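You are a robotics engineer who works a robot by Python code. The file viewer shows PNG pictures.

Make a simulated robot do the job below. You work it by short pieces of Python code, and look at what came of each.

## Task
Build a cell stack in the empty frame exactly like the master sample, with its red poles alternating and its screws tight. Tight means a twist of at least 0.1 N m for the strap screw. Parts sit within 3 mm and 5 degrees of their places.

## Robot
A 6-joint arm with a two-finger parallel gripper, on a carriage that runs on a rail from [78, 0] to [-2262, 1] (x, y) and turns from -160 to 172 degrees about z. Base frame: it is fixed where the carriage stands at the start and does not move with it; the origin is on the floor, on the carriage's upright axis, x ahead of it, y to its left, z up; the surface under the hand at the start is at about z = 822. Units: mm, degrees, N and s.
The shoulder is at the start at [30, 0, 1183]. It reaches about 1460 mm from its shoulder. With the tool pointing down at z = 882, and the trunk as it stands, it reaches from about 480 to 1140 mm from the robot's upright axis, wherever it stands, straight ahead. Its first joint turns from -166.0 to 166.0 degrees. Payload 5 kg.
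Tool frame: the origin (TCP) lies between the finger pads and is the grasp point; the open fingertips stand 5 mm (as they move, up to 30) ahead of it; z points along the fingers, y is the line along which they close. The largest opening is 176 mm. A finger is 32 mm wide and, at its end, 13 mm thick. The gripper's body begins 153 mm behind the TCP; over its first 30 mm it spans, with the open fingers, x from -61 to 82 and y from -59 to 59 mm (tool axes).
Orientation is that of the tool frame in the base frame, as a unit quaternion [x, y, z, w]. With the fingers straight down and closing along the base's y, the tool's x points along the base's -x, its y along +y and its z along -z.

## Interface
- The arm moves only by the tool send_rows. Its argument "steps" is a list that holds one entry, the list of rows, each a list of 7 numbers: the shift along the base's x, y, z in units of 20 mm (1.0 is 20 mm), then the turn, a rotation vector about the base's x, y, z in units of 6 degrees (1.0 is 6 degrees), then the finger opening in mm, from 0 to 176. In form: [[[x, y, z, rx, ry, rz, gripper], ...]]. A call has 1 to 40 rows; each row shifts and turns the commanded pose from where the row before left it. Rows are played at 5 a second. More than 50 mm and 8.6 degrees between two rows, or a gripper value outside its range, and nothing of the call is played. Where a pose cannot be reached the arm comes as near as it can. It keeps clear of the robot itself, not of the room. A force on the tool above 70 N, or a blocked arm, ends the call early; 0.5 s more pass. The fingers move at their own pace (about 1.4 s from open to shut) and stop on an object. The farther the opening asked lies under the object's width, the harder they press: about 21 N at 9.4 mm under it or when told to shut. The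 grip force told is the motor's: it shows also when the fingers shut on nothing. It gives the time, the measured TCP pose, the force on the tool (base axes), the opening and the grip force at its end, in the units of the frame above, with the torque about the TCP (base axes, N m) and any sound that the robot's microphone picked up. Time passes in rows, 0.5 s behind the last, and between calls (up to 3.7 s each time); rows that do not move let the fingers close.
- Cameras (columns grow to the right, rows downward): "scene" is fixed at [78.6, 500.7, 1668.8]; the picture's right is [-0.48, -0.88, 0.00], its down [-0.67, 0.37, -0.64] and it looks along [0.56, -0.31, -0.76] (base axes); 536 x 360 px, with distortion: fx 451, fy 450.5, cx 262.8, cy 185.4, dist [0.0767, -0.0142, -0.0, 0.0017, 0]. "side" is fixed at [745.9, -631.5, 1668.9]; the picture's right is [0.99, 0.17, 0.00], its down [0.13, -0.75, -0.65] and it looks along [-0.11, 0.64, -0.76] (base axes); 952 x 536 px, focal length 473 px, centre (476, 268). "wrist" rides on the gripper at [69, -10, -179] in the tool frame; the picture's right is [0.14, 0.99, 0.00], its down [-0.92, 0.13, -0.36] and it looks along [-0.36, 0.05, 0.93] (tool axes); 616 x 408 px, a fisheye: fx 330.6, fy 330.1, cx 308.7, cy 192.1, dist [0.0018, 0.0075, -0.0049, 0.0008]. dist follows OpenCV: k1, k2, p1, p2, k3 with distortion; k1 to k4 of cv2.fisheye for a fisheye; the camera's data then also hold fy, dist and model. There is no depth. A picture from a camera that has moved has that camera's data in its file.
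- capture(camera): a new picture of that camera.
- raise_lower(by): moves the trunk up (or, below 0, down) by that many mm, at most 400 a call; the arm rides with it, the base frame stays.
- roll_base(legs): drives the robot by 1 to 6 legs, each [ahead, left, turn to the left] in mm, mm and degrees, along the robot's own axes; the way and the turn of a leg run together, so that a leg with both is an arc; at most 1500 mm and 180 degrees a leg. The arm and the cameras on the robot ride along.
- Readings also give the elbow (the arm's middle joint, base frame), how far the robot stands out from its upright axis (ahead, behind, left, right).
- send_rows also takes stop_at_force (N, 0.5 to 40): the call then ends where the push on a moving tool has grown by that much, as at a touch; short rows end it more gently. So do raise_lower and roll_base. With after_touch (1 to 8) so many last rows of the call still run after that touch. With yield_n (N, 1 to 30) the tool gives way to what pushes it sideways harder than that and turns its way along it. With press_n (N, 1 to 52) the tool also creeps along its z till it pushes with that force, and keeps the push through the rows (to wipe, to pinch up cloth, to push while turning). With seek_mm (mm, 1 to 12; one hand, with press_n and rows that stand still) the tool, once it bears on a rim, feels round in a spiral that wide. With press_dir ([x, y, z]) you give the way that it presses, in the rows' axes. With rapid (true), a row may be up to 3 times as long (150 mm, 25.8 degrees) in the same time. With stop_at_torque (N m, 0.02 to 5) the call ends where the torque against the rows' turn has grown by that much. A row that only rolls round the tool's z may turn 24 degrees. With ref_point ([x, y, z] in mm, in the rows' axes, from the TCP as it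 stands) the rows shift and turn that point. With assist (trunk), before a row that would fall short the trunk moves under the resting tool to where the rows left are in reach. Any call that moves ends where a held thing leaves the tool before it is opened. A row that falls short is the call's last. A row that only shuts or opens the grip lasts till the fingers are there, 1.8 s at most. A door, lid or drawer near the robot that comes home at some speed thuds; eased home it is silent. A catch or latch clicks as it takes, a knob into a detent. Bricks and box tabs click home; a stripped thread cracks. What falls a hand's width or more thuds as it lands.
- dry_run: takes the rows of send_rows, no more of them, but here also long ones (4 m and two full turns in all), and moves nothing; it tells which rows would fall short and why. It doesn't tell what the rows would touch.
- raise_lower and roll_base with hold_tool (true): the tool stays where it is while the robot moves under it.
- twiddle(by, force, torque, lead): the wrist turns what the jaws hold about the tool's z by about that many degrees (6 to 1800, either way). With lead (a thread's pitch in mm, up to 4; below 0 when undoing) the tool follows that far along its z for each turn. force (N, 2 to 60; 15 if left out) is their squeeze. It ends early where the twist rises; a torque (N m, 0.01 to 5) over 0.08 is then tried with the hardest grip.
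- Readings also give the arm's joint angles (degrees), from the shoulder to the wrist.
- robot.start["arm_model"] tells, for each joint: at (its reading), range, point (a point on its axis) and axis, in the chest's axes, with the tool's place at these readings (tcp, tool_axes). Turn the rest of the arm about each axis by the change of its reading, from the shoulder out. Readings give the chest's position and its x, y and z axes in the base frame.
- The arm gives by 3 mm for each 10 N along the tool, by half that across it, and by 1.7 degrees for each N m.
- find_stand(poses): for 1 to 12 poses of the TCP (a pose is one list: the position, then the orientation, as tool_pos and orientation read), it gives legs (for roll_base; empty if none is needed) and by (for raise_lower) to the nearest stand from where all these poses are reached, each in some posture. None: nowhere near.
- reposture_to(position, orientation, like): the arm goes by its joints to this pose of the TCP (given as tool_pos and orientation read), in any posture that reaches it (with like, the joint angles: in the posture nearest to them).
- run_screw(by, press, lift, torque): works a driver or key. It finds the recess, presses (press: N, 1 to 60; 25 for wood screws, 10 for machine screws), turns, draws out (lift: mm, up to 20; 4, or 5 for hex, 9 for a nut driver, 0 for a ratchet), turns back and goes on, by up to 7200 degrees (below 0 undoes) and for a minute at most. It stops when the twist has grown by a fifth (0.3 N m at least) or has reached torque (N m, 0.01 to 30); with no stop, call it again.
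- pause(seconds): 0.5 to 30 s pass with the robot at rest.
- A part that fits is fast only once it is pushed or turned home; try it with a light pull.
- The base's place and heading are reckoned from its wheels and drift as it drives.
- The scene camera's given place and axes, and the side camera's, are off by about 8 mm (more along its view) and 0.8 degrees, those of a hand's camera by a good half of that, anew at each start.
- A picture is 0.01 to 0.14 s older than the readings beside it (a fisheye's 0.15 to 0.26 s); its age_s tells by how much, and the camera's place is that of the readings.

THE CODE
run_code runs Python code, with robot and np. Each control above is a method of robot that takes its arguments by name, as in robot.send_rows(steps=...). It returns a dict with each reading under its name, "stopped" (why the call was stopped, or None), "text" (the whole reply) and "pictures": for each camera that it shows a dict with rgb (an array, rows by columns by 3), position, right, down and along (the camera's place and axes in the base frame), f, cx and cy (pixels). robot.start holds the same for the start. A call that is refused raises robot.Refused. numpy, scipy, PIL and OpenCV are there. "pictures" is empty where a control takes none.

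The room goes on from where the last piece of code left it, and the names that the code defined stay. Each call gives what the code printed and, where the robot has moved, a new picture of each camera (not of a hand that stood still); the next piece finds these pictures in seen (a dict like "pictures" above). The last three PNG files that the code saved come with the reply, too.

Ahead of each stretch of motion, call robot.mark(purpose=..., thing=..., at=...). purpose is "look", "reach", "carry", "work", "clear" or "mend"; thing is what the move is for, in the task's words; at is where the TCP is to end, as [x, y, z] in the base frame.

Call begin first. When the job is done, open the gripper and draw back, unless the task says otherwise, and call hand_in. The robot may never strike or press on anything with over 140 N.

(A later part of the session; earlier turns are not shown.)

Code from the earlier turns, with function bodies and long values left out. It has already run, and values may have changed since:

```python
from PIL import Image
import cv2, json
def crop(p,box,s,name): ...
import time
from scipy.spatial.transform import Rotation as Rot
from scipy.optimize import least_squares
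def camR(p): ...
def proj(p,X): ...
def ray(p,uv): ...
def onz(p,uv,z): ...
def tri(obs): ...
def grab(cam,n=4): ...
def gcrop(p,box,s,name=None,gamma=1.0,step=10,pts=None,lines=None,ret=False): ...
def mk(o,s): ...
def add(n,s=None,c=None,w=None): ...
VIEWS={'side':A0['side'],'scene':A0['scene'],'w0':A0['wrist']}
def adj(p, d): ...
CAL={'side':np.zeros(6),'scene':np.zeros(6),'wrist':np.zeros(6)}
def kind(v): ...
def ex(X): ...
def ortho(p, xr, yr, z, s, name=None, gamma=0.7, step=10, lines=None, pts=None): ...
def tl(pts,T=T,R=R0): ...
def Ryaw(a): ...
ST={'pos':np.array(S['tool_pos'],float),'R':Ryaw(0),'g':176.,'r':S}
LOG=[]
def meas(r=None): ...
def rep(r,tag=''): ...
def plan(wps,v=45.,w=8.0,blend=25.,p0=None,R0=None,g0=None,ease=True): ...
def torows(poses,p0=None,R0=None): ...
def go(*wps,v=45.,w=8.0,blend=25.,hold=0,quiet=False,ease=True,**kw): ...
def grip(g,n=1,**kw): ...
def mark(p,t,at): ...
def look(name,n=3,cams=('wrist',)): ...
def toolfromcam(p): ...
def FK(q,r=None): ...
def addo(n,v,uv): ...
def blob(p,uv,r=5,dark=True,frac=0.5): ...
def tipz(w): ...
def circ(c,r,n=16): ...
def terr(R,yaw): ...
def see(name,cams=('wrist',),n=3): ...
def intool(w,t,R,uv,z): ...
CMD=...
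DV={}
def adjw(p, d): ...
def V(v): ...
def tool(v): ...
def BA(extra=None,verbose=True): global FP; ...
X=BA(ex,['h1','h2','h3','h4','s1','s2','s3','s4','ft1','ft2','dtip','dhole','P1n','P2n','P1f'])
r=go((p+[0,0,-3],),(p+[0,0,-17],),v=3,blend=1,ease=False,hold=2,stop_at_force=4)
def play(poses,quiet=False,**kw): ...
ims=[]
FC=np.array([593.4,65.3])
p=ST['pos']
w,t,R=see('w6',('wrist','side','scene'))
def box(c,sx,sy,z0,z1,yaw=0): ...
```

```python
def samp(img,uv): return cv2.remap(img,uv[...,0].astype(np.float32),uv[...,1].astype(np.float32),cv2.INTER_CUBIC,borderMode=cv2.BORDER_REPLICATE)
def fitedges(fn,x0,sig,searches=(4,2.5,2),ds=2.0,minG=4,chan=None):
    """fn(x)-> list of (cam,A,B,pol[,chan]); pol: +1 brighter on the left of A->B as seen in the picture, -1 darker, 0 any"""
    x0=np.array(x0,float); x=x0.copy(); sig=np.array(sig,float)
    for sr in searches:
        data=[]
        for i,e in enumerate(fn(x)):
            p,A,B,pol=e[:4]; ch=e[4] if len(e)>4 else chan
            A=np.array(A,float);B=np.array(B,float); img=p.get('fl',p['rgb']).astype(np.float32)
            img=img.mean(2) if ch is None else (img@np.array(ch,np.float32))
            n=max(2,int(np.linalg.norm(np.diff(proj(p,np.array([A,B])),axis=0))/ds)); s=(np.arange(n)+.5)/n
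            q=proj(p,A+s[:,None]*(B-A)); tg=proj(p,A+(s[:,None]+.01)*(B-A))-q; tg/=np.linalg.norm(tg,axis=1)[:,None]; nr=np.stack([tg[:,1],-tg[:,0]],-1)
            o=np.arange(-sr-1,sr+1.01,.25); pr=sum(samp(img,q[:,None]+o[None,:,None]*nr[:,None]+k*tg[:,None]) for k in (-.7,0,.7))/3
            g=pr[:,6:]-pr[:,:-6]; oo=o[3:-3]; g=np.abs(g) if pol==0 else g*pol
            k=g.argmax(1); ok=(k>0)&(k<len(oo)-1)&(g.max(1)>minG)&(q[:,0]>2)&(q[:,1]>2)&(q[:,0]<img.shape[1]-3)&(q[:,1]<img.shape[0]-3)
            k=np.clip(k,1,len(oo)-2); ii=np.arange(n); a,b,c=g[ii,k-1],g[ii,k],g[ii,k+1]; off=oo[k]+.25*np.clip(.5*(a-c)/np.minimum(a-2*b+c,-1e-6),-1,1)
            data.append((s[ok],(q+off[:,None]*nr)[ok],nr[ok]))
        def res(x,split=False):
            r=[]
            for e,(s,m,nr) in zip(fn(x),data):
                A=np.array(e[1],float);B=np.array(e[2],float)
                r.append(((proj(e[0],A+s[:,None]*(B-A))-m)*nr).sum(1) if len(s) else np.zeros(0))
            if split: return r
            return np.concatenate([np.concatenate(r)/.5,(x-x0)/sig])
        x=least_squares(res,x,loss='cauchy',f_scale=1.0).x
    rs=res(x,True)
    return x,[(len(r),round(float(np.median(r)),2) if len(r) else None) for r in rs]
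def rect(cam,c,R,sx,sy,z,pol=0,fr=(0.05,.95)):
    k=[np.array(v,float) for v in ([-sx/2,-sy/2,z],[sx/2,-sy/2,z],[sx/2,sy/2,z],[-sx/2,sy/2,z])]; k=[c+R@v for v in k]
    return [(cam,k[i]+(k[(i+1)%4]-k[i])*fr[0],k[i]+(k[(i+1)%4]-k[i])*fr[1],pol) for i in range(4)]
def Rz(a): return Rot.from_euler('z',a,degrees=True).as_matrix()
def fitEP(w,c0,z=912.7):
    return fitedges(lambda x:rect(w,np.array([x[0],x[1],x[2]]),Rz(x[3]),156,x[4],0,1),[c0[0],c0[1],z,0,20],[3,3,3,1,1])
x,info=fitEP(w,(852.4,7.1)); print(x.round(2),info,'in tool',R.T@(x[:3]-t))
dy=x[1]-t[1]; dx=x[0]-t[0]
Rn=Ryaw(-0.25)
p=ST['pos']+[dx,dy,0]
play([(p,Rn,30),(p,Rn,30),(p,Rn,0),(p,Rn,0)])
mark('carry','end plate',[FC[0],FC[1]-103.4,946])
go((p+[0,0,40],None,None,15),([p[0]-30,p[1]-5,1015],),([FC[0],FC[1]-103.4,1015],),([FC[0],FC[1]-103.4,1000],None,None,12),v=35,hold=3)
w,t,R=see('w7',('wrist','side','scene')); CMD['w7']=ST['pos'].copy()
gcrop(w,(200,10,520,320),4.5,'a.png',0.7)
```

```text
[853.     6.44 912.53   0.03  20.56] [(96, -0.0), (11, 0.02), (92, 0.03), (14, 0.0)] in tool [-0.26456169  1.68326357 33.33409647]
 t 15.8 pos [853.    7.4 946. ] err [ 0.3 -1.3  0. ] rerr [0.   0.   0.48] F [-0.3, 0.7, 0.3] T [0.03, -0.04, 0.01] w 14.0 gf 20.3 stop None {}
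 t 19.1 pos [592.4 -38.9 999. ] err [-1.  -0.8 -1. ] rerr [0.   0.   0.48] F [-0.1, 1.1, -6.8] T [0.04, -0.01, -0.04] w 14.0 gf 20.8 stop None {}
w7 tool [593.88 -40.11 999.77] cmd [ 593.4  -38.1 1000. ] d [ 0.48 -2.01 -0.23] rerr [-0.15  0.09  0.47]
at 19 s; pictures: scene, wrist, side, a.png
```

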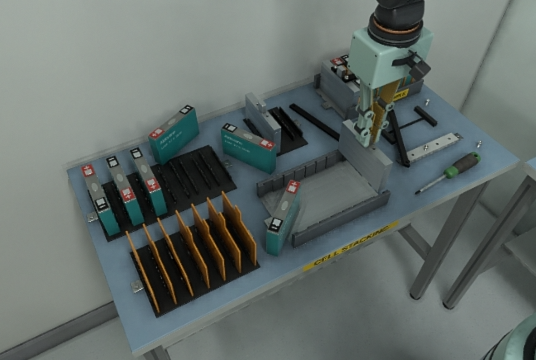

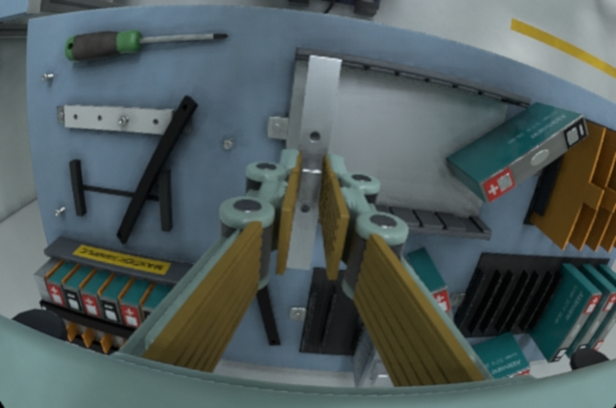

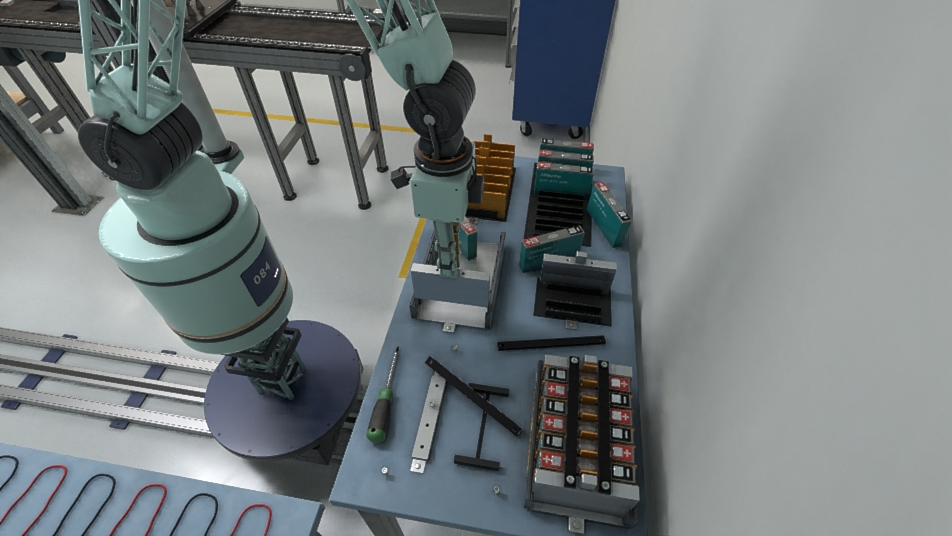

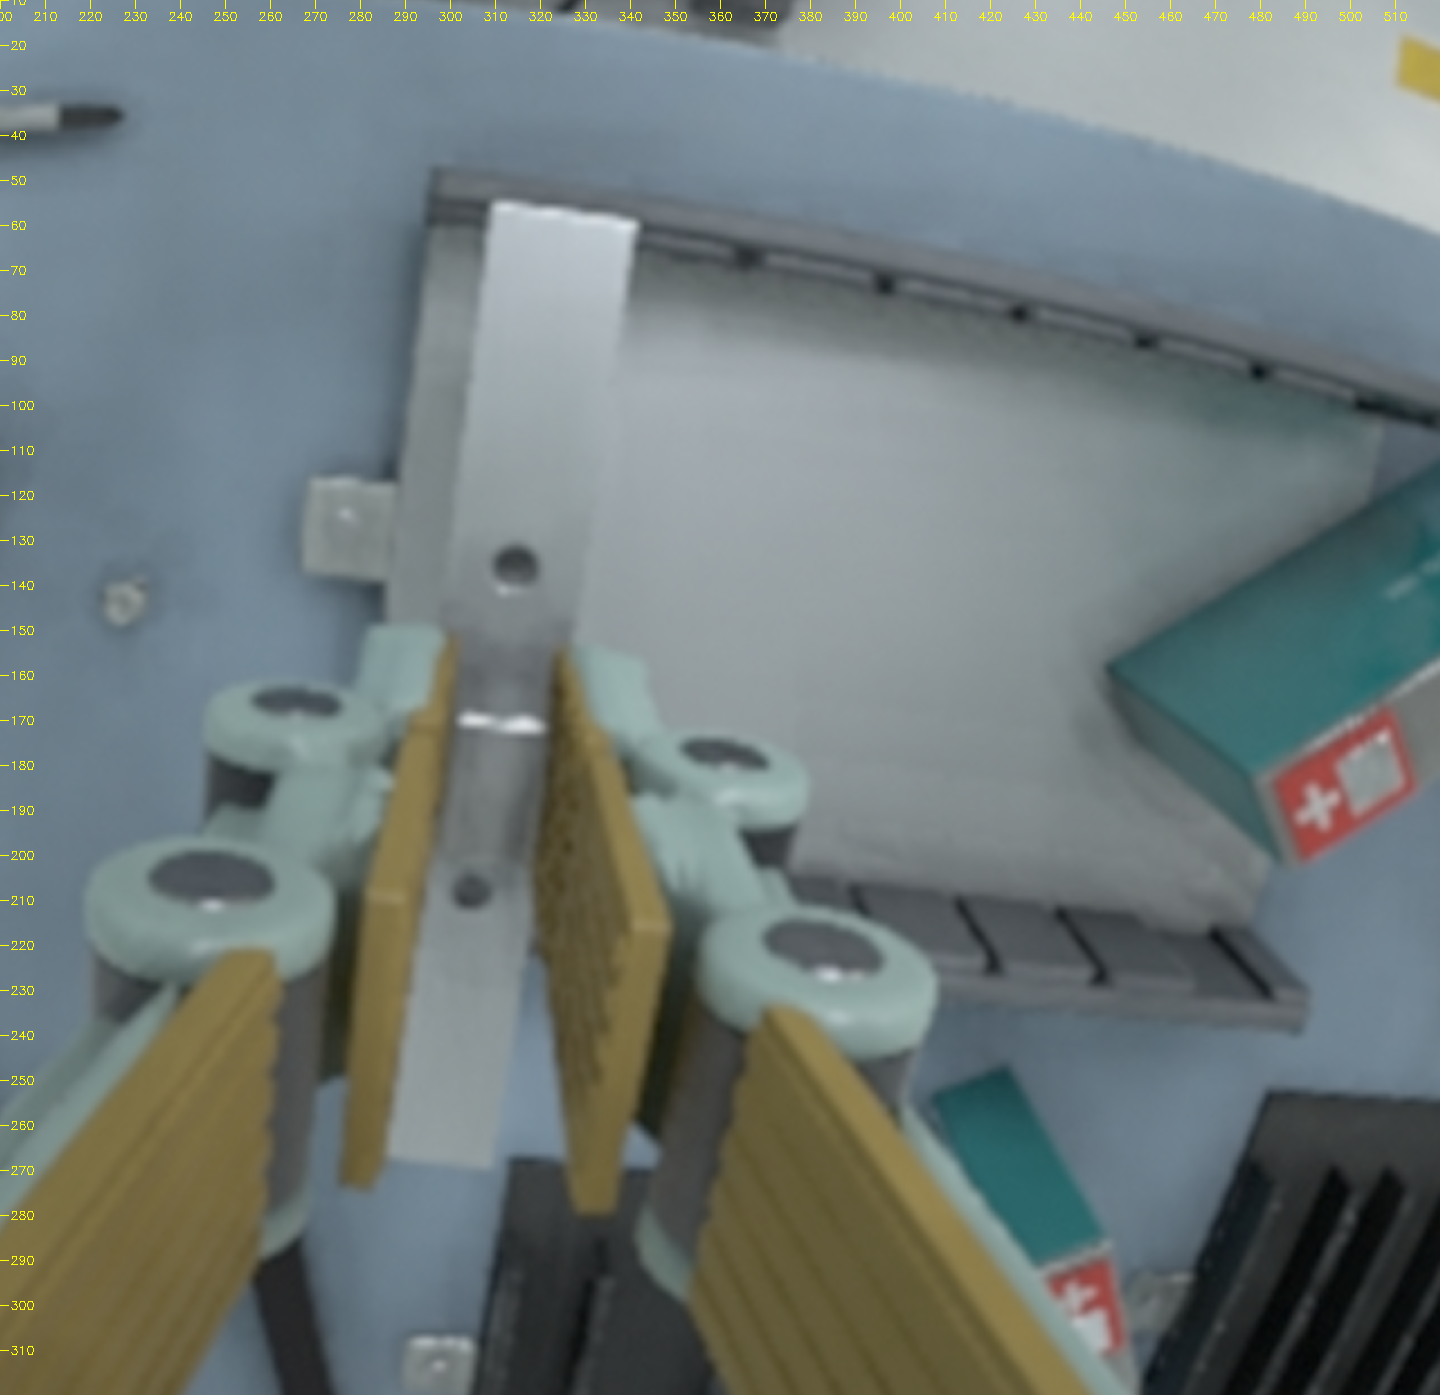

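```python
def hullmask(p,pts,m,grow=2):
    pts=np.array(pts,float); q=[]
    for i in range(len(pts)):
        for j in range(i,len(pts)): q.append(proj(p,np.linspace(pts[i],pts[j],5)))
    q=np.concatenate(q); h=cv2.convexHull(np.round(q).astype(np.int32)); cv2.fillConvexPoly(m,h,1); cv2.polylines(m,[h],True,1,2*grow+1)
def corners(c,R,sx,sy,z0,z1): return [c+R@np.array([a*sx/2,b*sy/2,z]) for a in (-1,1) for b in (-1,1) for z in (z0,z1)]
def handmask(v,wd,extra=()):
    p=V(v); t,R=tool(v); m=np.zeros(p['rgb'].shape[:2],np.uint8); tz=tipz(wd)
    for s in (1,-1):
        hullmask(p,[t+R@[x,s*(wd/2+y),z] for x in(-17,17) for y in(-1,14) for z in (tz,tz-85)],m)
        hullmask(p,[t+R@[x,s*(wd/2+y),z] for x in(-20,20) for y in(4,26) for z in (tz-28,tz-100)],m)
        hullmask(p,[t+R@[x,s*(wd/2+y),tz-85] for x in(-20,20) for y in(2,26)]+[t+R@[x,s*y,-150] for x in(-20,20) for y in(12,55)],m)
    uu,vv=np.meshgrid(np.arange(616),np.arange(408)); m[vv>385-70*((uu-380)/380.)**2-5]=1
    for pts in extra: hullmask(p,pts,m)
    return m
_old=fitedges
def fitedges(fn,x0,sig,searches=(4,2.5,2),ds=2.0,minG=4,chan=None,draw=None):
    x0=np.array(x0,float); x=x0.copy(); sig=np.array(sig,float); cache={}
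    for sr in searches:
        data=[]
        for i,e in enumerate(fn(x)):
            p,A,B,pol=e[:4]; ch=e[4] if len(e)>4 else chan
            A=np.array(A,float);B=np.array(B,float); key=(id(p['rgb']),None if ch is None else tuple(ch))
            if key not in cache:
                img=p.get('fl',p['rgb']).astype(np.float32); cache[key]=img.mean(2) if ch is None else (img@np.array(ch,np.float32))
            img=cache[key]
            n=max(2,int(np.linalg.norm(np.diff(proj(p,np.array([A,B])),axis=0))/ds)); s=(np.arange(n)+.5)/n
            q=proj(p,A+s[:,None]*(B-A)); tg=proj(p,A+(s[:,None]+.01)*(B-A))-q; tg/=np.linalg.norm(tg,axis=1)[:,None]; nr=np.stack([tg[:,1],-tg[:,0]],-1)
            o=np.arange(-sr-1,sr+1.01,.25); pr=sum(samp(img,q[:,None]+o[None,:,None]*nr[:,None]+k*tg[:,None]) for k in (-.7,0,.7))/3
            g=pr[:,6:]-pr[:,:-6]; oo=o[3:-3]; g=np.abs(g) if pol==0 else g*pol
            k=g.argmax(1); ok=(k>0)&(k<len(oo)-1)&(g.max(1)>minG)&(q[:,0]>4)&(q[:,1]>4)&(q[:,0]<img.shape[1]-5)&(q[:,1]<img.shape[0]-5)
            if p.get('mask') is not None:
                qi=np.clip(np.round(q).astype(int),0,[img.shape[1]-1,img.shape[0]-1]); ok&=p['mask'][qi[:,1],qi[:,0]]==0
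            k=np.clip(k,1,len(oo)-2); ii=np.arange(n); a,b,c=g[ii,k-1],g[ii,k],g[ii,k+1]; off=oo[k]+.25*np.clip(.5*(a-c)/np.minimum(a-2*b+c,-1e-6),-1,1)
            data.append((s[ok],(q+off[:,None]*nr)[ok],nr[ok]))
        def res(x,split=False):
            r=[]
            for e,(s,m,nr) in zip(fn(x),data):
                A=np.array(e[1],float);B=np.array(e[2],float)
                r.append(((proj(e[0],A+s[:,None]*(B-A))-m)*nr).sum(1) if len(s) else np.zeros(0))
            if split: return r
            return np.concatenate([np.concatenate(r)/.5,(x-x0)/sig])
        nd=sum(len(d[0]) for d in data)
        def loss(z):
            o=np.vstack([z,np.ones_like(z),np.zeros_like(z)]); zz=z[:nd]
            o[0,:nd]=np.log1p(zz);o[1,:nd]=1/(1+zz);o[2,:nd]=-1/(1+zz)**2; return o
        x=least_squares(res,x,loss=loss).x
    rs=res(x,True); FE['pts']=[d[1] for d in data]; FE['edges']=fn(x)
    return x,[(len(r),round(float(np.median(r)),2) if len(r) else None) for r in rs]
FE={}
# frame model: cx,cy,yaw,xo,zw,yl,xb,zb,zf,pitch,hb
FM=np.array([593.4,65.3,0,87,868,128,74.8,866,823,30.5,11.3])
def frameedges(p,f,floor=(-128,128),ends=(1,1)):
    cx,cy,ya,xo,zw,yl,xb,zb,zf,pi,hb=f; Q=Rz(ya); W=lambda x,y,z:np.array([cx,cy,0])+Q@np.array([x,y,z]); E=[]
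    def ed(A,B,bright):  # bright: world direction in which it is brighter
        q=proj(p,np.array([A,B,(A+B)/2,(A+B)/2+np.array(bright,float)])); tg=q[1]-q[0]; E.append((p,A,B,1 if (q[3]-q[2])@[tg[1],-tg[0]]>0 else -1))
    def edc(A,B,bright):
        ed(A,B,bright); E[-1]=E[-1]+((-1,0,1),)
    cpos=p['position']
    for s in (-1,1):
        if s*(cpos[0]-cx)<xo-3:
            for a in (-124,-62,0,62): edc(W(s*xo,a,zw),W(s*xo,a+62,zw),[s,0,0])
        for e in (-1,1):
            if e*(cpos[1]-cy)<yl: edc(W(s*(xo-1),e*yl,zw),W(s*(xo-6),e*yl,zw),[0,e,0])
        for k in np.arange(-2.5,3):
            for e in (-1,1): ed(W(s*77,k*pi+e*hb,zb),W(s*78.6,k*pi+e*hb,zb),[0,-e,0])
            if s*(cpos[0]-cx)<xb-20 and floor[0]<k*pi<floor[1]: ed(W(s*xb,k*pi-10,zf),W(s*xb,k*pi+10,zf),[-s,0,0])
    for e,on in zip((-1,1),ends):
        if on and e*(cpos[1]-cy)<yl:
            for s in (-1,1): edc(W(s*16,e*yl,zf),W(s*60,e*yl,zf),[0,e,0])
    return E
cA=corners(np.array([562,186,0.]),Rz(-50.8),150,28,822,918)
t,R=tool('w7')
MASK={'w0':handmask('w0',176,[cA]),'w1':handmask('w1',30,[cA]),'w2':handmask('w2',20,[cA]),'w3':handmask('w3',10,[cA]),'w4':handmask('w4',10,[cA]),'w7':handmask('w7',14,[cA,corners(t,R,157,21,33,124)])}
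def VM(v,d=None):
    p=adj(adjw(VIEWS[v],DV.get(v,np.zeros(6)) if d is None else d),CAL[kind(v)]); p['mask']=MASK.get(v); return p
vs=['w0','w1','w2','w3','w4']
t0=time.time()
def fn(x): return sum([frameedges(VM(v,DV[v]+x[11+6*i:17+6*i]),x[:11]) for i,v in enumerate(vs)],[])
x,info=fitedges(fn,np.r_[FM,np.zeros(30)],np.r_[[2,2,.5,2,3,2,2,3,3,.2,1],[.15,.15,.15,.03,.03,.03]*5],searches=(3,2))
print(time.time()-t0,x[:11].round(2)); print(x[11:].reshape(-1,6).round(2)); FM=x[:11].copy()
def showfit(p,box_,s,name):
    E=[e for e in FE['edges'] if e[0]['rgb'] is p['rgb']]; pts=np.concatenate([q for e,q in zip(FE['edges'],FE['pts']) if e[0]['rgb'] is p['rgb']])
    im=gcrop(E[0][0],box_,s,None,0.7,lines=[[e[1],e[2]] for e in E],ret=True,step=20)
    for q in pts: cv2.circle(im,(int((q[0]-box_[0])*s),int((q[1]-box_[1])*s)),1,(255,0,0),-1)
    Image.fromarray(im).save(name)
showfit(VIEWS['w3'],(200,0,616,320),3.8,'a.png')
```

```text
Traceback (most recent call last):
  File "code23", line 81, in <module>
    x,info=fitedges(fn,np.r_[FM,np.zeros(30)],np.r_[[2,2,.5,2,3,2,2,3,3,.2,1],[.15,.15,.15,.03,.03,.03]*5],searches=(3,2))
           ~~~~~~~~^^^^^^^^^^^^^^^^^^^^^^^^^^^^^^^^^^^^^^^^^^^^^^^^^^^^^^^^^^^^^^^^^^^^^^^^^^^^^^^^^^^^^^^^^^^^^^^^^^^^^^^
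  File "code23", line 48, in fitedges
    x=least_squares(res,x,loss=loss).x
      ~~~~~~~~~~~~~^^^^^^^^^^^^^^^^^
ValueError: operands could not be broadcast together with shapes (1290,) (1294,)
at 19 s; pictures: none, as the robot has not moved
```

```python
def frameedges(p,f,floor=(-128,128),ends=(1,1)):
    cx,cy,ya,xo,zw,yl,xb,zb,zf,pi,hb=f; Q=Rz(ya); W=lambda x,y,z:np.array([cx,cy,0])+Q@np.array([x,y,z]); E=[]
    Rc=camR(p); cp=p['pos0']-[593.4,65.3,0]
    def ed(A,B,bright,ch=None):
        sg=np.cross(B-A,np.array(bright,float))@(A-p['position'])
        E.append((p,A,B,-1 if sg>0 else 1,ch))
    BL=(-1,0,1)
    for s in (-1,1):
        if s*cp[0]<84:
            for a in (-124,-62,0,62): ed(W(s*xo,a,zw),W(s*xo,a+62,zw),[s,0,0],BL)
        for e in (-1,1):
            if e*cp[1]<126: ed(W(s*(xo-1),e*yl,zw),W(s*(xo-6),e*yl,zw),[0,e,0],BL)
        for k in np.arange(-2.5,3):
            for e in (-1,1): ed(W(s*77,k*pi+e*hb,zb),W(s*78.6,k*pi+e*hb,zb),[0,-e,0])
            if s*cp[0]<55 and floor[0]<k*30.5<floor[1]: ed(W(s*xb,k*pi-10,zf),W(s*xb,k*pi+10,zf),[-s,0,0])
    for e,on in zip((-1,1),ends):
        if on and e*cp[1]<126:
            for s in (-1,1): ed(W(s*16,e*yl,zf),W(s*60,e*yl,zf),[0,e,0],BL)
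    return E
def VM(v,d=None):
    p=adj(adjw(VIEWS[v],DV.get(v,np.zeros(6)) if d is None else d),CAL[kind(v)]); p['mask']=MASK.get(v); p['pos0']=VIEWS[v]['position']; return p
t0=time.time()
x,info=fitedges(fn,np.r_[FM,np.zeros(30)],np.r_[[2,2,.5,2,3,2,2,3,3,.2,1],[.15,.15,.15,.03,.03,.03]*5],searches=(3,2))
print(time.time()-t0,x[:11].round(2)); print(x[11:].reshape(-1,6).round(2)); FM=x[:11].copy()
def showfit(p,box_,s,name):
    E=[e for e in FE['edges'] if e[0]['rgb'] is p['rgb']]; pts=np.concatenate([q for e,q in zip(FE['edges'],FE['pts']) if e[0]['rgb'] is p['rgb']])
    im=gcrop(E[0][0],box_,s,None,0.7,lines=[[e[1],e[2]] for e in E],ret=True,step=20)
    for q in pts: cv2.circle(im,(int((q[0]-box_[0])*s),int((q[1]-box_[1])*s)),1,(255,0,0),-1)
    Image.fromarray(im).save(name)
showfit(VIEWS['w3'],(200,0,616,320),3.8,'a.png')
```

```text
13.9826180934906 [593.65  65.26   0.04  87.48 866.12 127.74  71.56 866.87 829.65  30.49  11.56]
[[-0.05  0.07  0.07  0.01  0.02 -0.  ]
 [ 0.03  0.04 -0.1   0.02 -0.01 -0.01]
 [ 0.09 -0.15 -0.08 -0.   -0.01  0.  ]
 [ 0.12 -0.04  0.16  0.02 -0.02 -0.01]
 [-0.18  0.08 -0.07  0.    0.03  0.04]]
at 19 s; pictures: a.png
```

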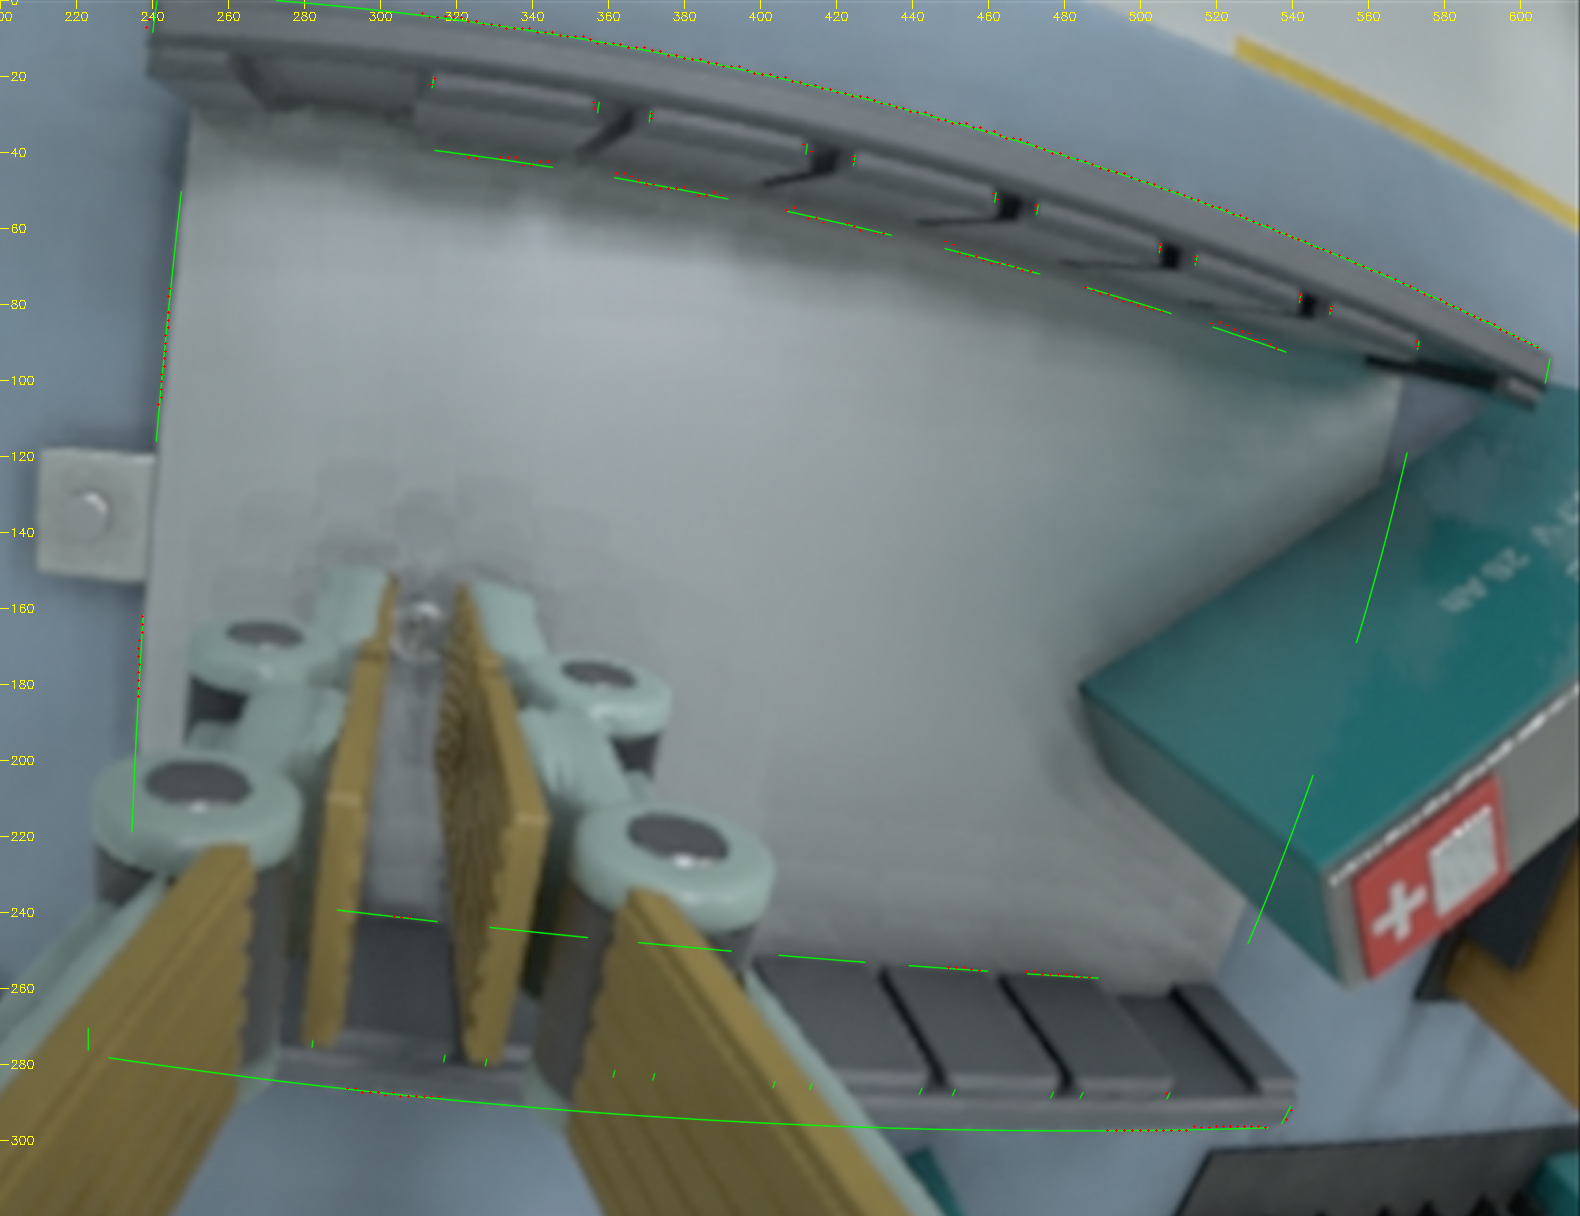

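```python
def frameedges(p,f,floor=(-128,128),ends=(1,1)):
    cx,cy,ya,xo,zw,yl,xb,zb,zf,pi,hb=f; Q=Rz(ya); W=lambda x,y,z:np.array([cx,cy,0])+Q@np.array([x,y,z]); E=[]
    cp=p['pos0']-[593.4,65.3,0]
    def ed(A,B,bright,ch=None):
        sg=np.cross(B-A,np.array(bright,float))@(A-p['position'])
        E.append((p,A,B,-1 if sg>0 else 1,ch))
    BL=(-1,0,1)
    for s in (-1,1):
        if s*cp[0]<84:
            for a in (-124,-62,0,62): ed(W(s*xo,a,zw),W(s*xo,a+62,zw),[s,0,0],BL)
        for e in (-1,1):
            if e*cp[1]<126: ed(W(s*(xo-1),e*yl,zw),W(s*(xo-6),e*yl,zw),[0,e,0],BL)
        for k in np.arange(-2.5,3):
            for e in (-1,1): ed(W(s*77,k*pi+e*hb,zb),W(s*78.6,k*pi+e*hb,zb),[0,-e,0])
            if s*cp[0]<10 and floor[0]<k*30.5<floor[1]: ed(W(s*xb,k*pi-10,zf),W(s*xb,k*pi+10,zf),[-s,0,0])
    return E
FM[6]=74.8;FM[8]=823
x,info=fitedges(fn,np.r_[FM,np.zeros(30)],np.r_[[2,2,.5,2,3,2,1,3,1,.2,1],[.15,.15,.15,.03,.03,.03]*5],searches=(2.5,2))
print(x[:11].round(2)); FM=x[:11].copy(); FC=FM[:2].copy()
def locate(v,wd,extra=(),more=None,**kw):
    DV[v]=np.zeros(6); MASK[v]=handmask(v,wd,extra)
    f=lambda x:frameedges(VM(v,x),FM,**kw)+(more(VM(v,x)) if more else [])
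    x,info=fitedges(f,np.zeros(6),[1,1,1,.08,.08,.08],searches=(4,2.5,2)); DV[v]=x
    t,R=tool(v); print(v,'dv',x.round(2),'n',sum(i[0] for i in info),'tool',t.round(2),'tool-cmd',(t-ST['pos']).round(2),'rerr',Rot.from_matrix(R@ST['R'].T).as_rotvec(degrees=True).round(2))
    return VM(v),t,R
t,R=tool('w7')
w,t,R=locate('w7',14,[cA,corners(t,R,157,21,33,124)])
showfit(VIEWS['w7'],(250,20,580,260),4.5,'a.png')
w['mask']=None
def fnEP(x):
    Q=R@Rz(x[3]); c=t+R@x[:3]
    P_=lambda a,b:c+Q@[a,b,0]
    return [(w,P_(78,-8),P_(78,8),0),(w,P_(-78,-5),P_(-78,8),0),(w,P_(76,-10.2),P_(20,-10.2),0),(w,P_(76,10.2),P_(20,10.2),0),(w,P_(-76,10.2),P_(-50,10.2),0)]
x,info=fitedges(fnEP,[0,0,33.3,0],[2,1,1,.5]); print('EP in tool',x.round(2),info)
for n,u in (('near',blob(w,(314.6,135.8),8)),('far',blob(w,(304.7,208),7))): print(n,intool(w,t,R,u,x[2]))
print('bottom centre',t+R@[x[0],x[1],x[2]+90]-[FC[0],FC[1],0],'yaw',terr(R,0)[2]-x[3])
```

```text
[593.4   65.34   0.04  87.09 866.93 128.24  74.51 866.78 824.65  30.48  11.58]
w7 dv [ 0.28  0.93  1.14  0.07 -0.03  0.07] n 186 tool [ 594.25  -38.86 1000.96] tool-cmd [ 0.85 -0.76  0.96] rerr [-0.08  0.06  0.54]
EP in tool [-0.21 -0.03 33.62  0.2 ] [(12, -0.06), (8, 0.2), (40, -0.25), (29, 0.33), (9, -0.09)]
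near [26.14206461  0.06872524 33.62166768]
far [-26.28253586   0.00315377  33.62166768]
bottom centre [   0.93587433 -104.40096167  877.33859304] yaw 0.0860385780492258
at 19 s; pictures: a.png
```

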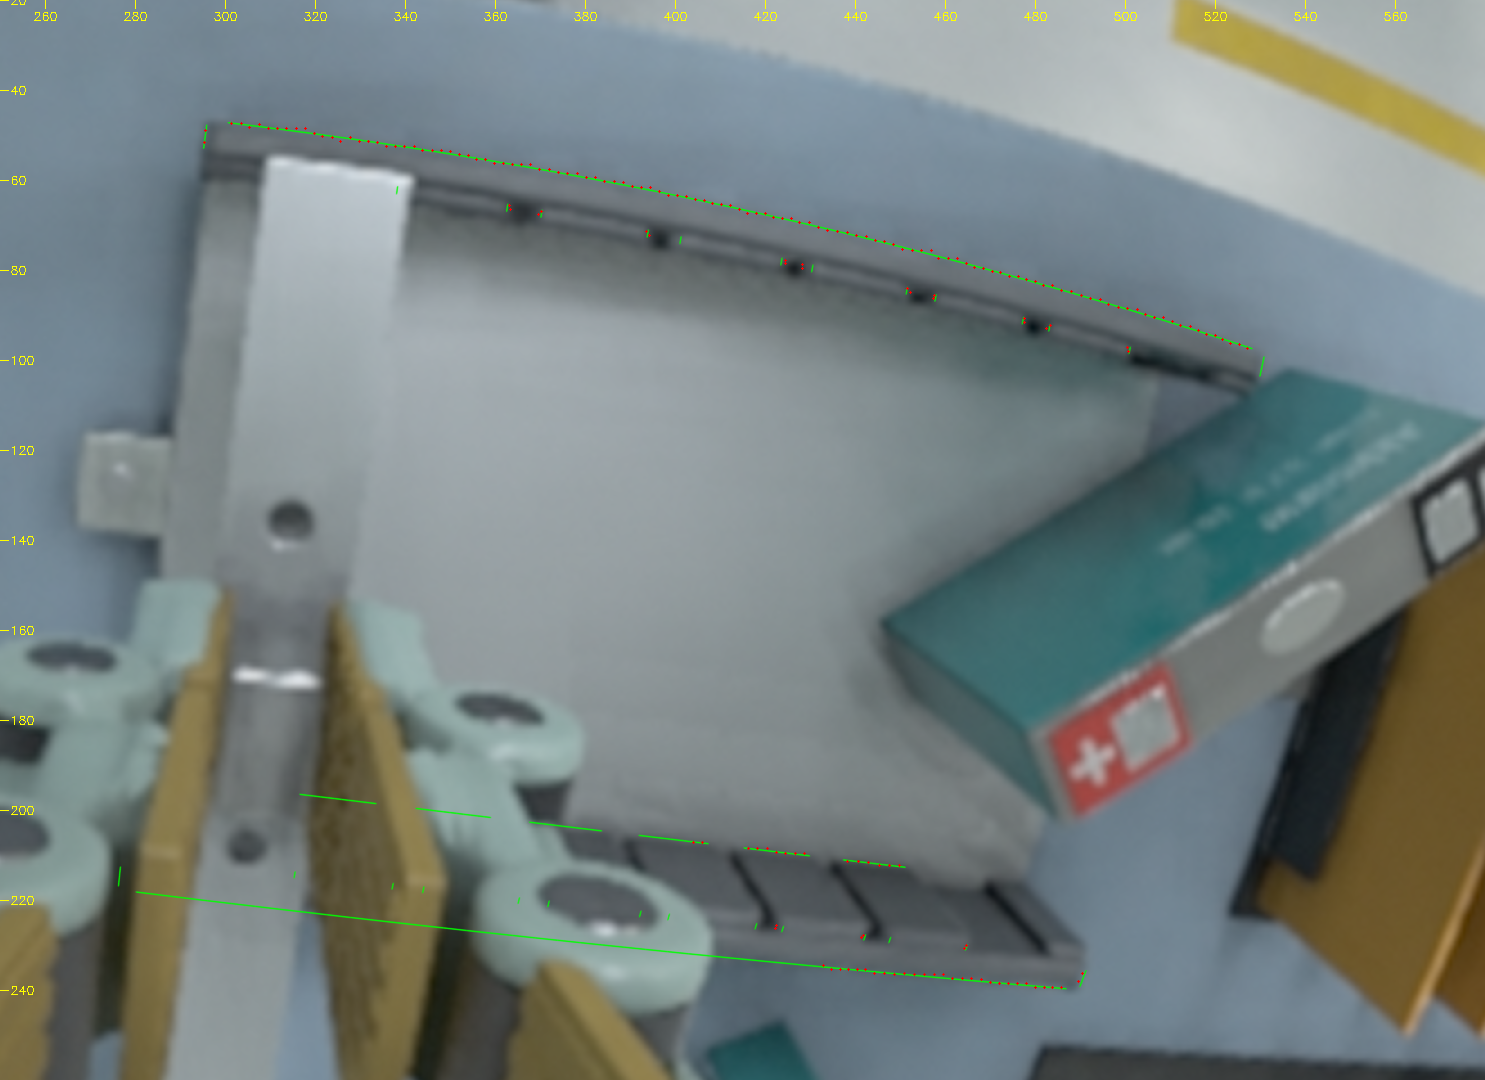

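```python
sd=V('side'); w6=V('w6')
def fnM(x):
    E=[]
    for s in (-1,1):
        c=np.array([x[0],x[1]+s*x[2],x[3]]); Q=Rz(x[4]); P_=lambda a,b:c+Q@[a,b,0]
        for cam in (sd,w6):
            for b in (-10.2,10.2):
                E+=[(cam,P_(-74,b),P_(-42,b),0),(cam,P_(42,b),P_(74,b),0)]
    return E
gcrop(w6,(0,55,180,265),7,'a.png',0.7)
ortho(sd,(780,965),(-400,-140),921,6,'b.png');
a=ortho(w6,(780,965),(-240,-140),921,6,'c.png');
```

```text
at 19 s; pictures: a.png, b.png, c.png
```

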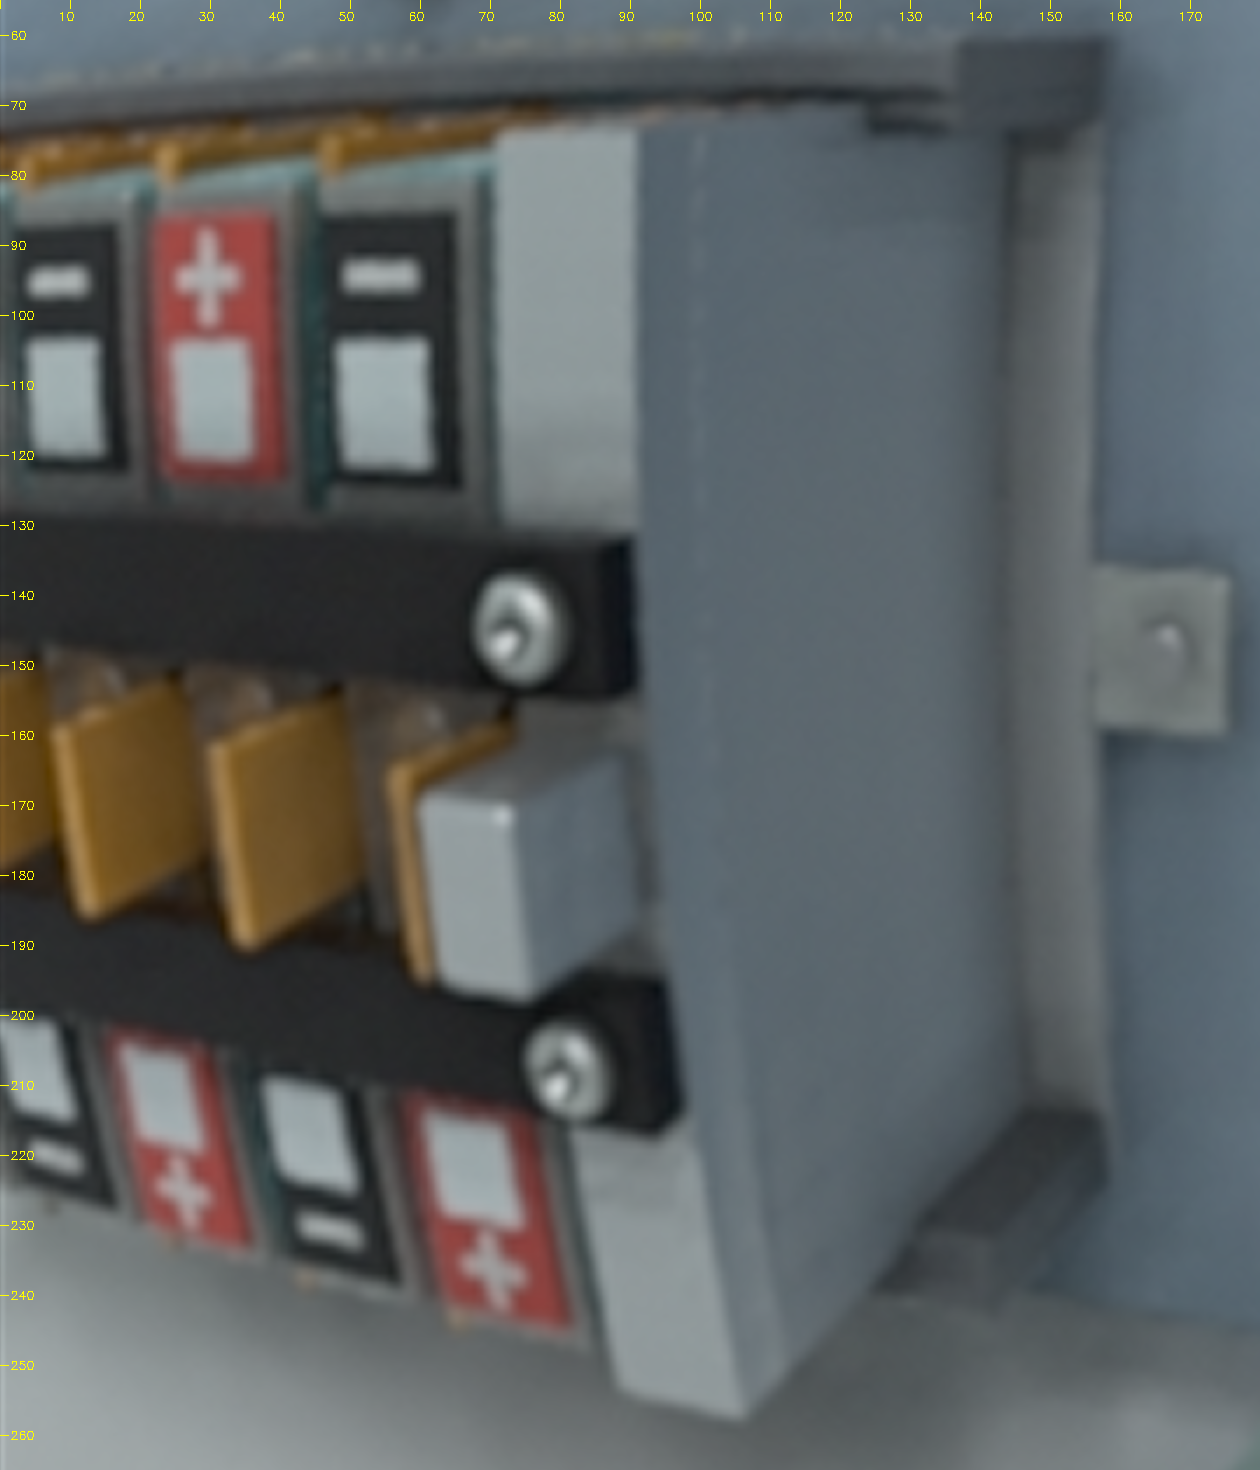

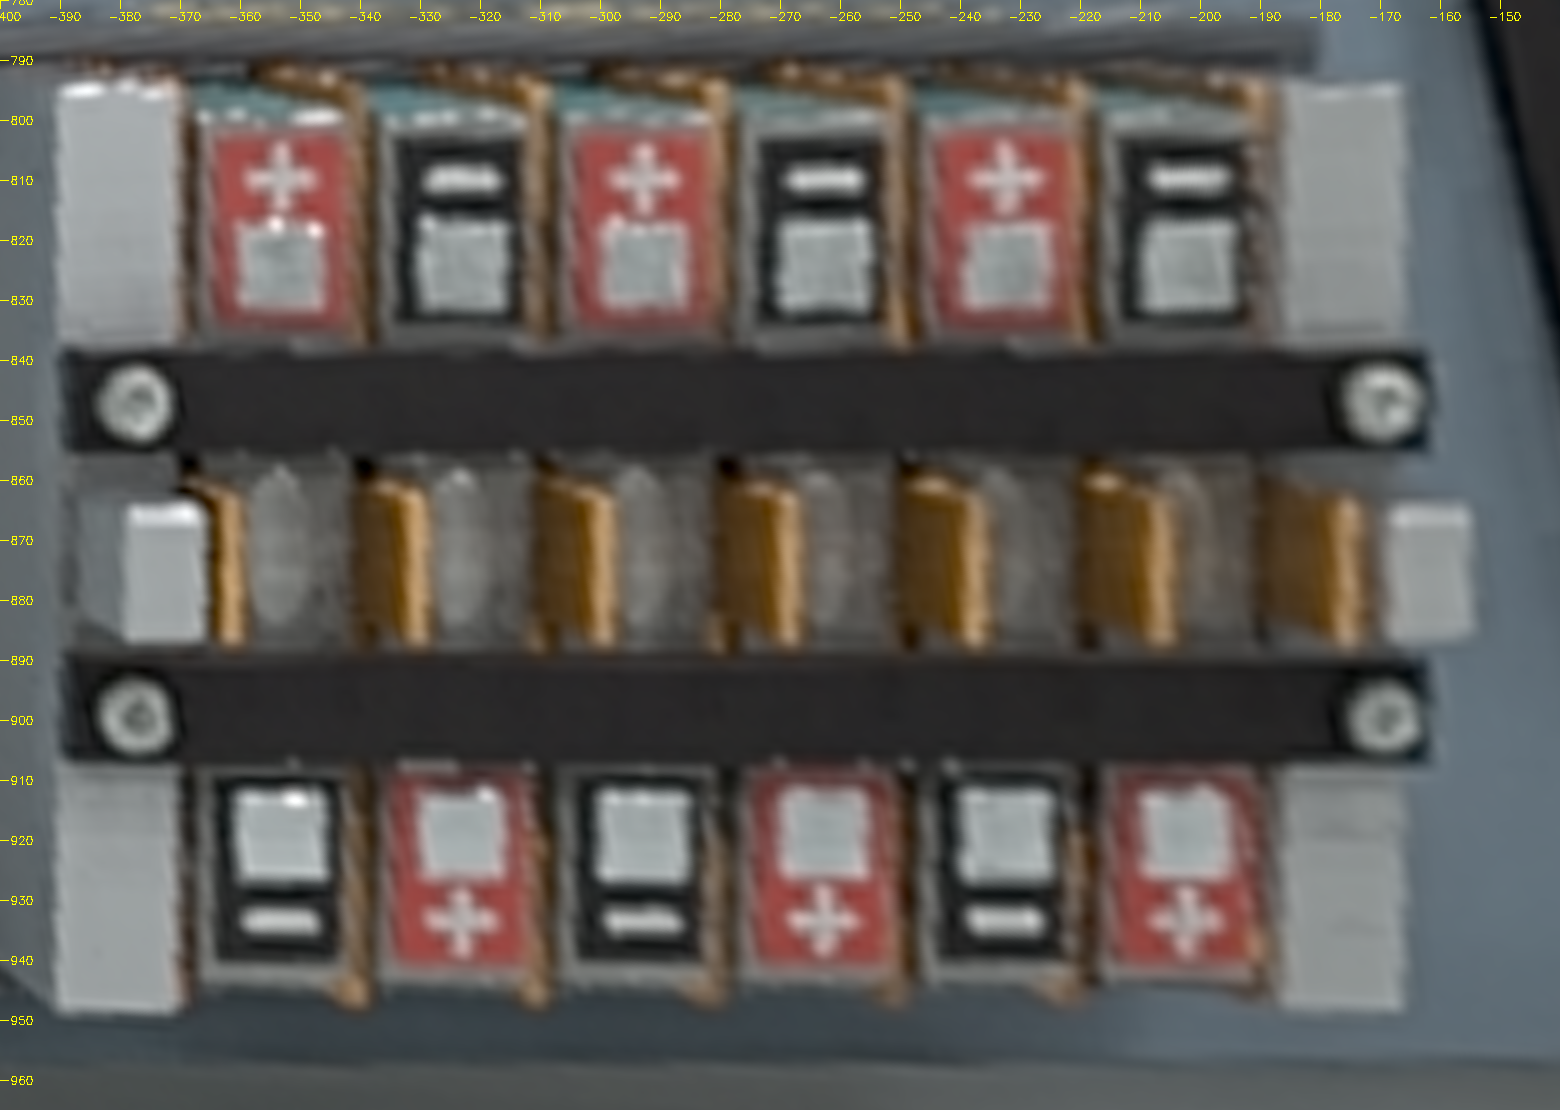

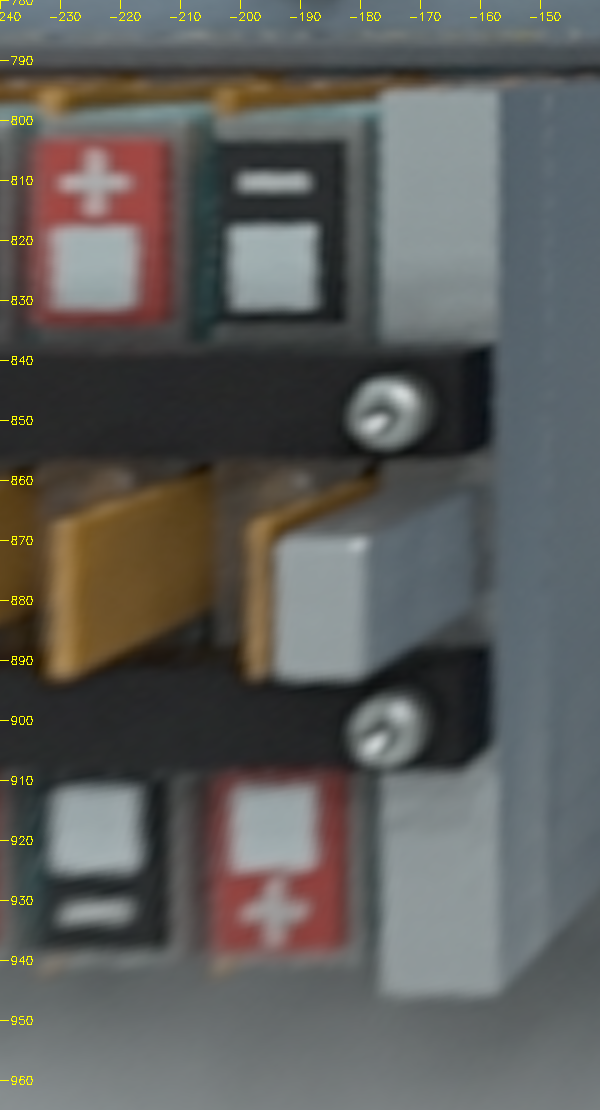

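```python
p=ST['pos']+[-0.8,1.0,0]
r=go((p+[0,0,-6],),(p+[0,0,-48],None,None,5),(p+[0,0,-60],None,None,2),v=4,blend=1,ease=False,stop_at_force=6)
```

```text
t 22.6 pos [591.8 -38.1 945.9] err [-0.8 -1.  -1. ] rerr [0.   0.   0.48] F [-0.6, -0.1, -5.5] T [0.07, 0.06, -0.03] w 14.0 gf 21.5 stop stopped in row 15: the force on the tool changed by as much as was asked; the commanded pose now lies on the row's line, as far along as the tool got {}
at 23 s; pictures: scene, wrist, side
```

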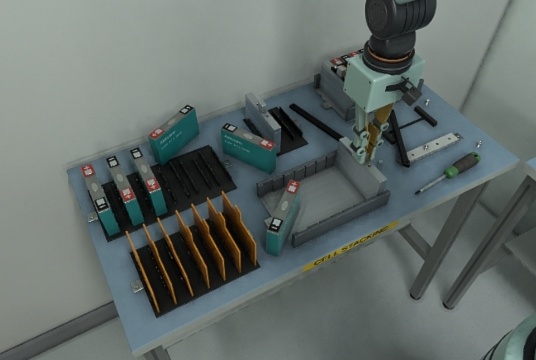

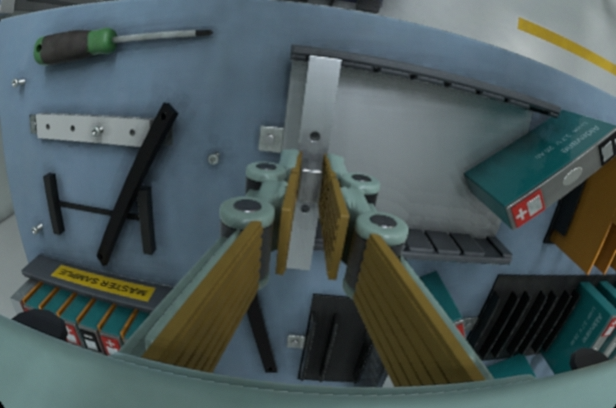

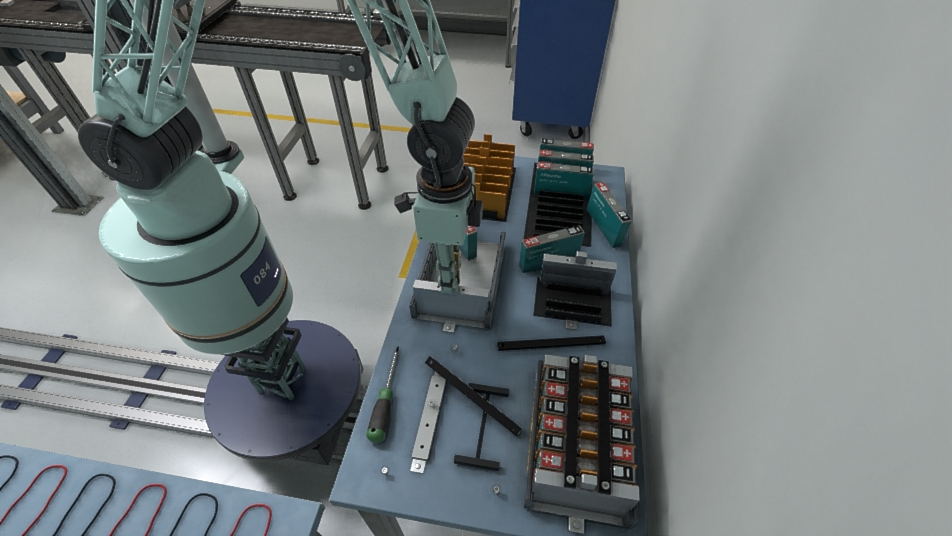

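```python
w,t,R=see('w8',('wrist','side','scene'))
w,t,R=locate('w8',14,[cA,corners(t,R,157,21,33,124)])
print('EP top centre',t+R@[-0.1,0,33.6]-[FC[0],FC[1],0],'bottom',t+R@[-0.1,0,123.6]-[FC[0],FC[1],0],terr(R,0))
ortho(V('scene'),(560,620),(260,520),936,6,'a.png')
ortho(V('w0'),(480,680),(260,520),936,6,'b.png')
gcrop(V('side'),(435,125,525,230),10,'c.png',0.7)
```

```text
w8 tool [591.84 -37.28 947.23] cmd [592.6 -37.1 946.9] d [-0.76 -0.18  0.33] rerr [-0.14  0.04  0.46]
w8 dv [ 0.72 -0.38 -0.24  0.02 -0.06  0.06] n 202 tool [592.73 -37.52 947.06] tool-cmd [ 0.13 -0.42  0.16] rerr [-0.12 -0.02  0.52]
EP top centre [  -0.55801592 -102.9245986   913.4616379 ] bottom [  -0.52775462 -103.11124528  823.46183653] [-0.12 -0.02  0.27]
at 23 s; pictures: a.png, b.png, c.png
```

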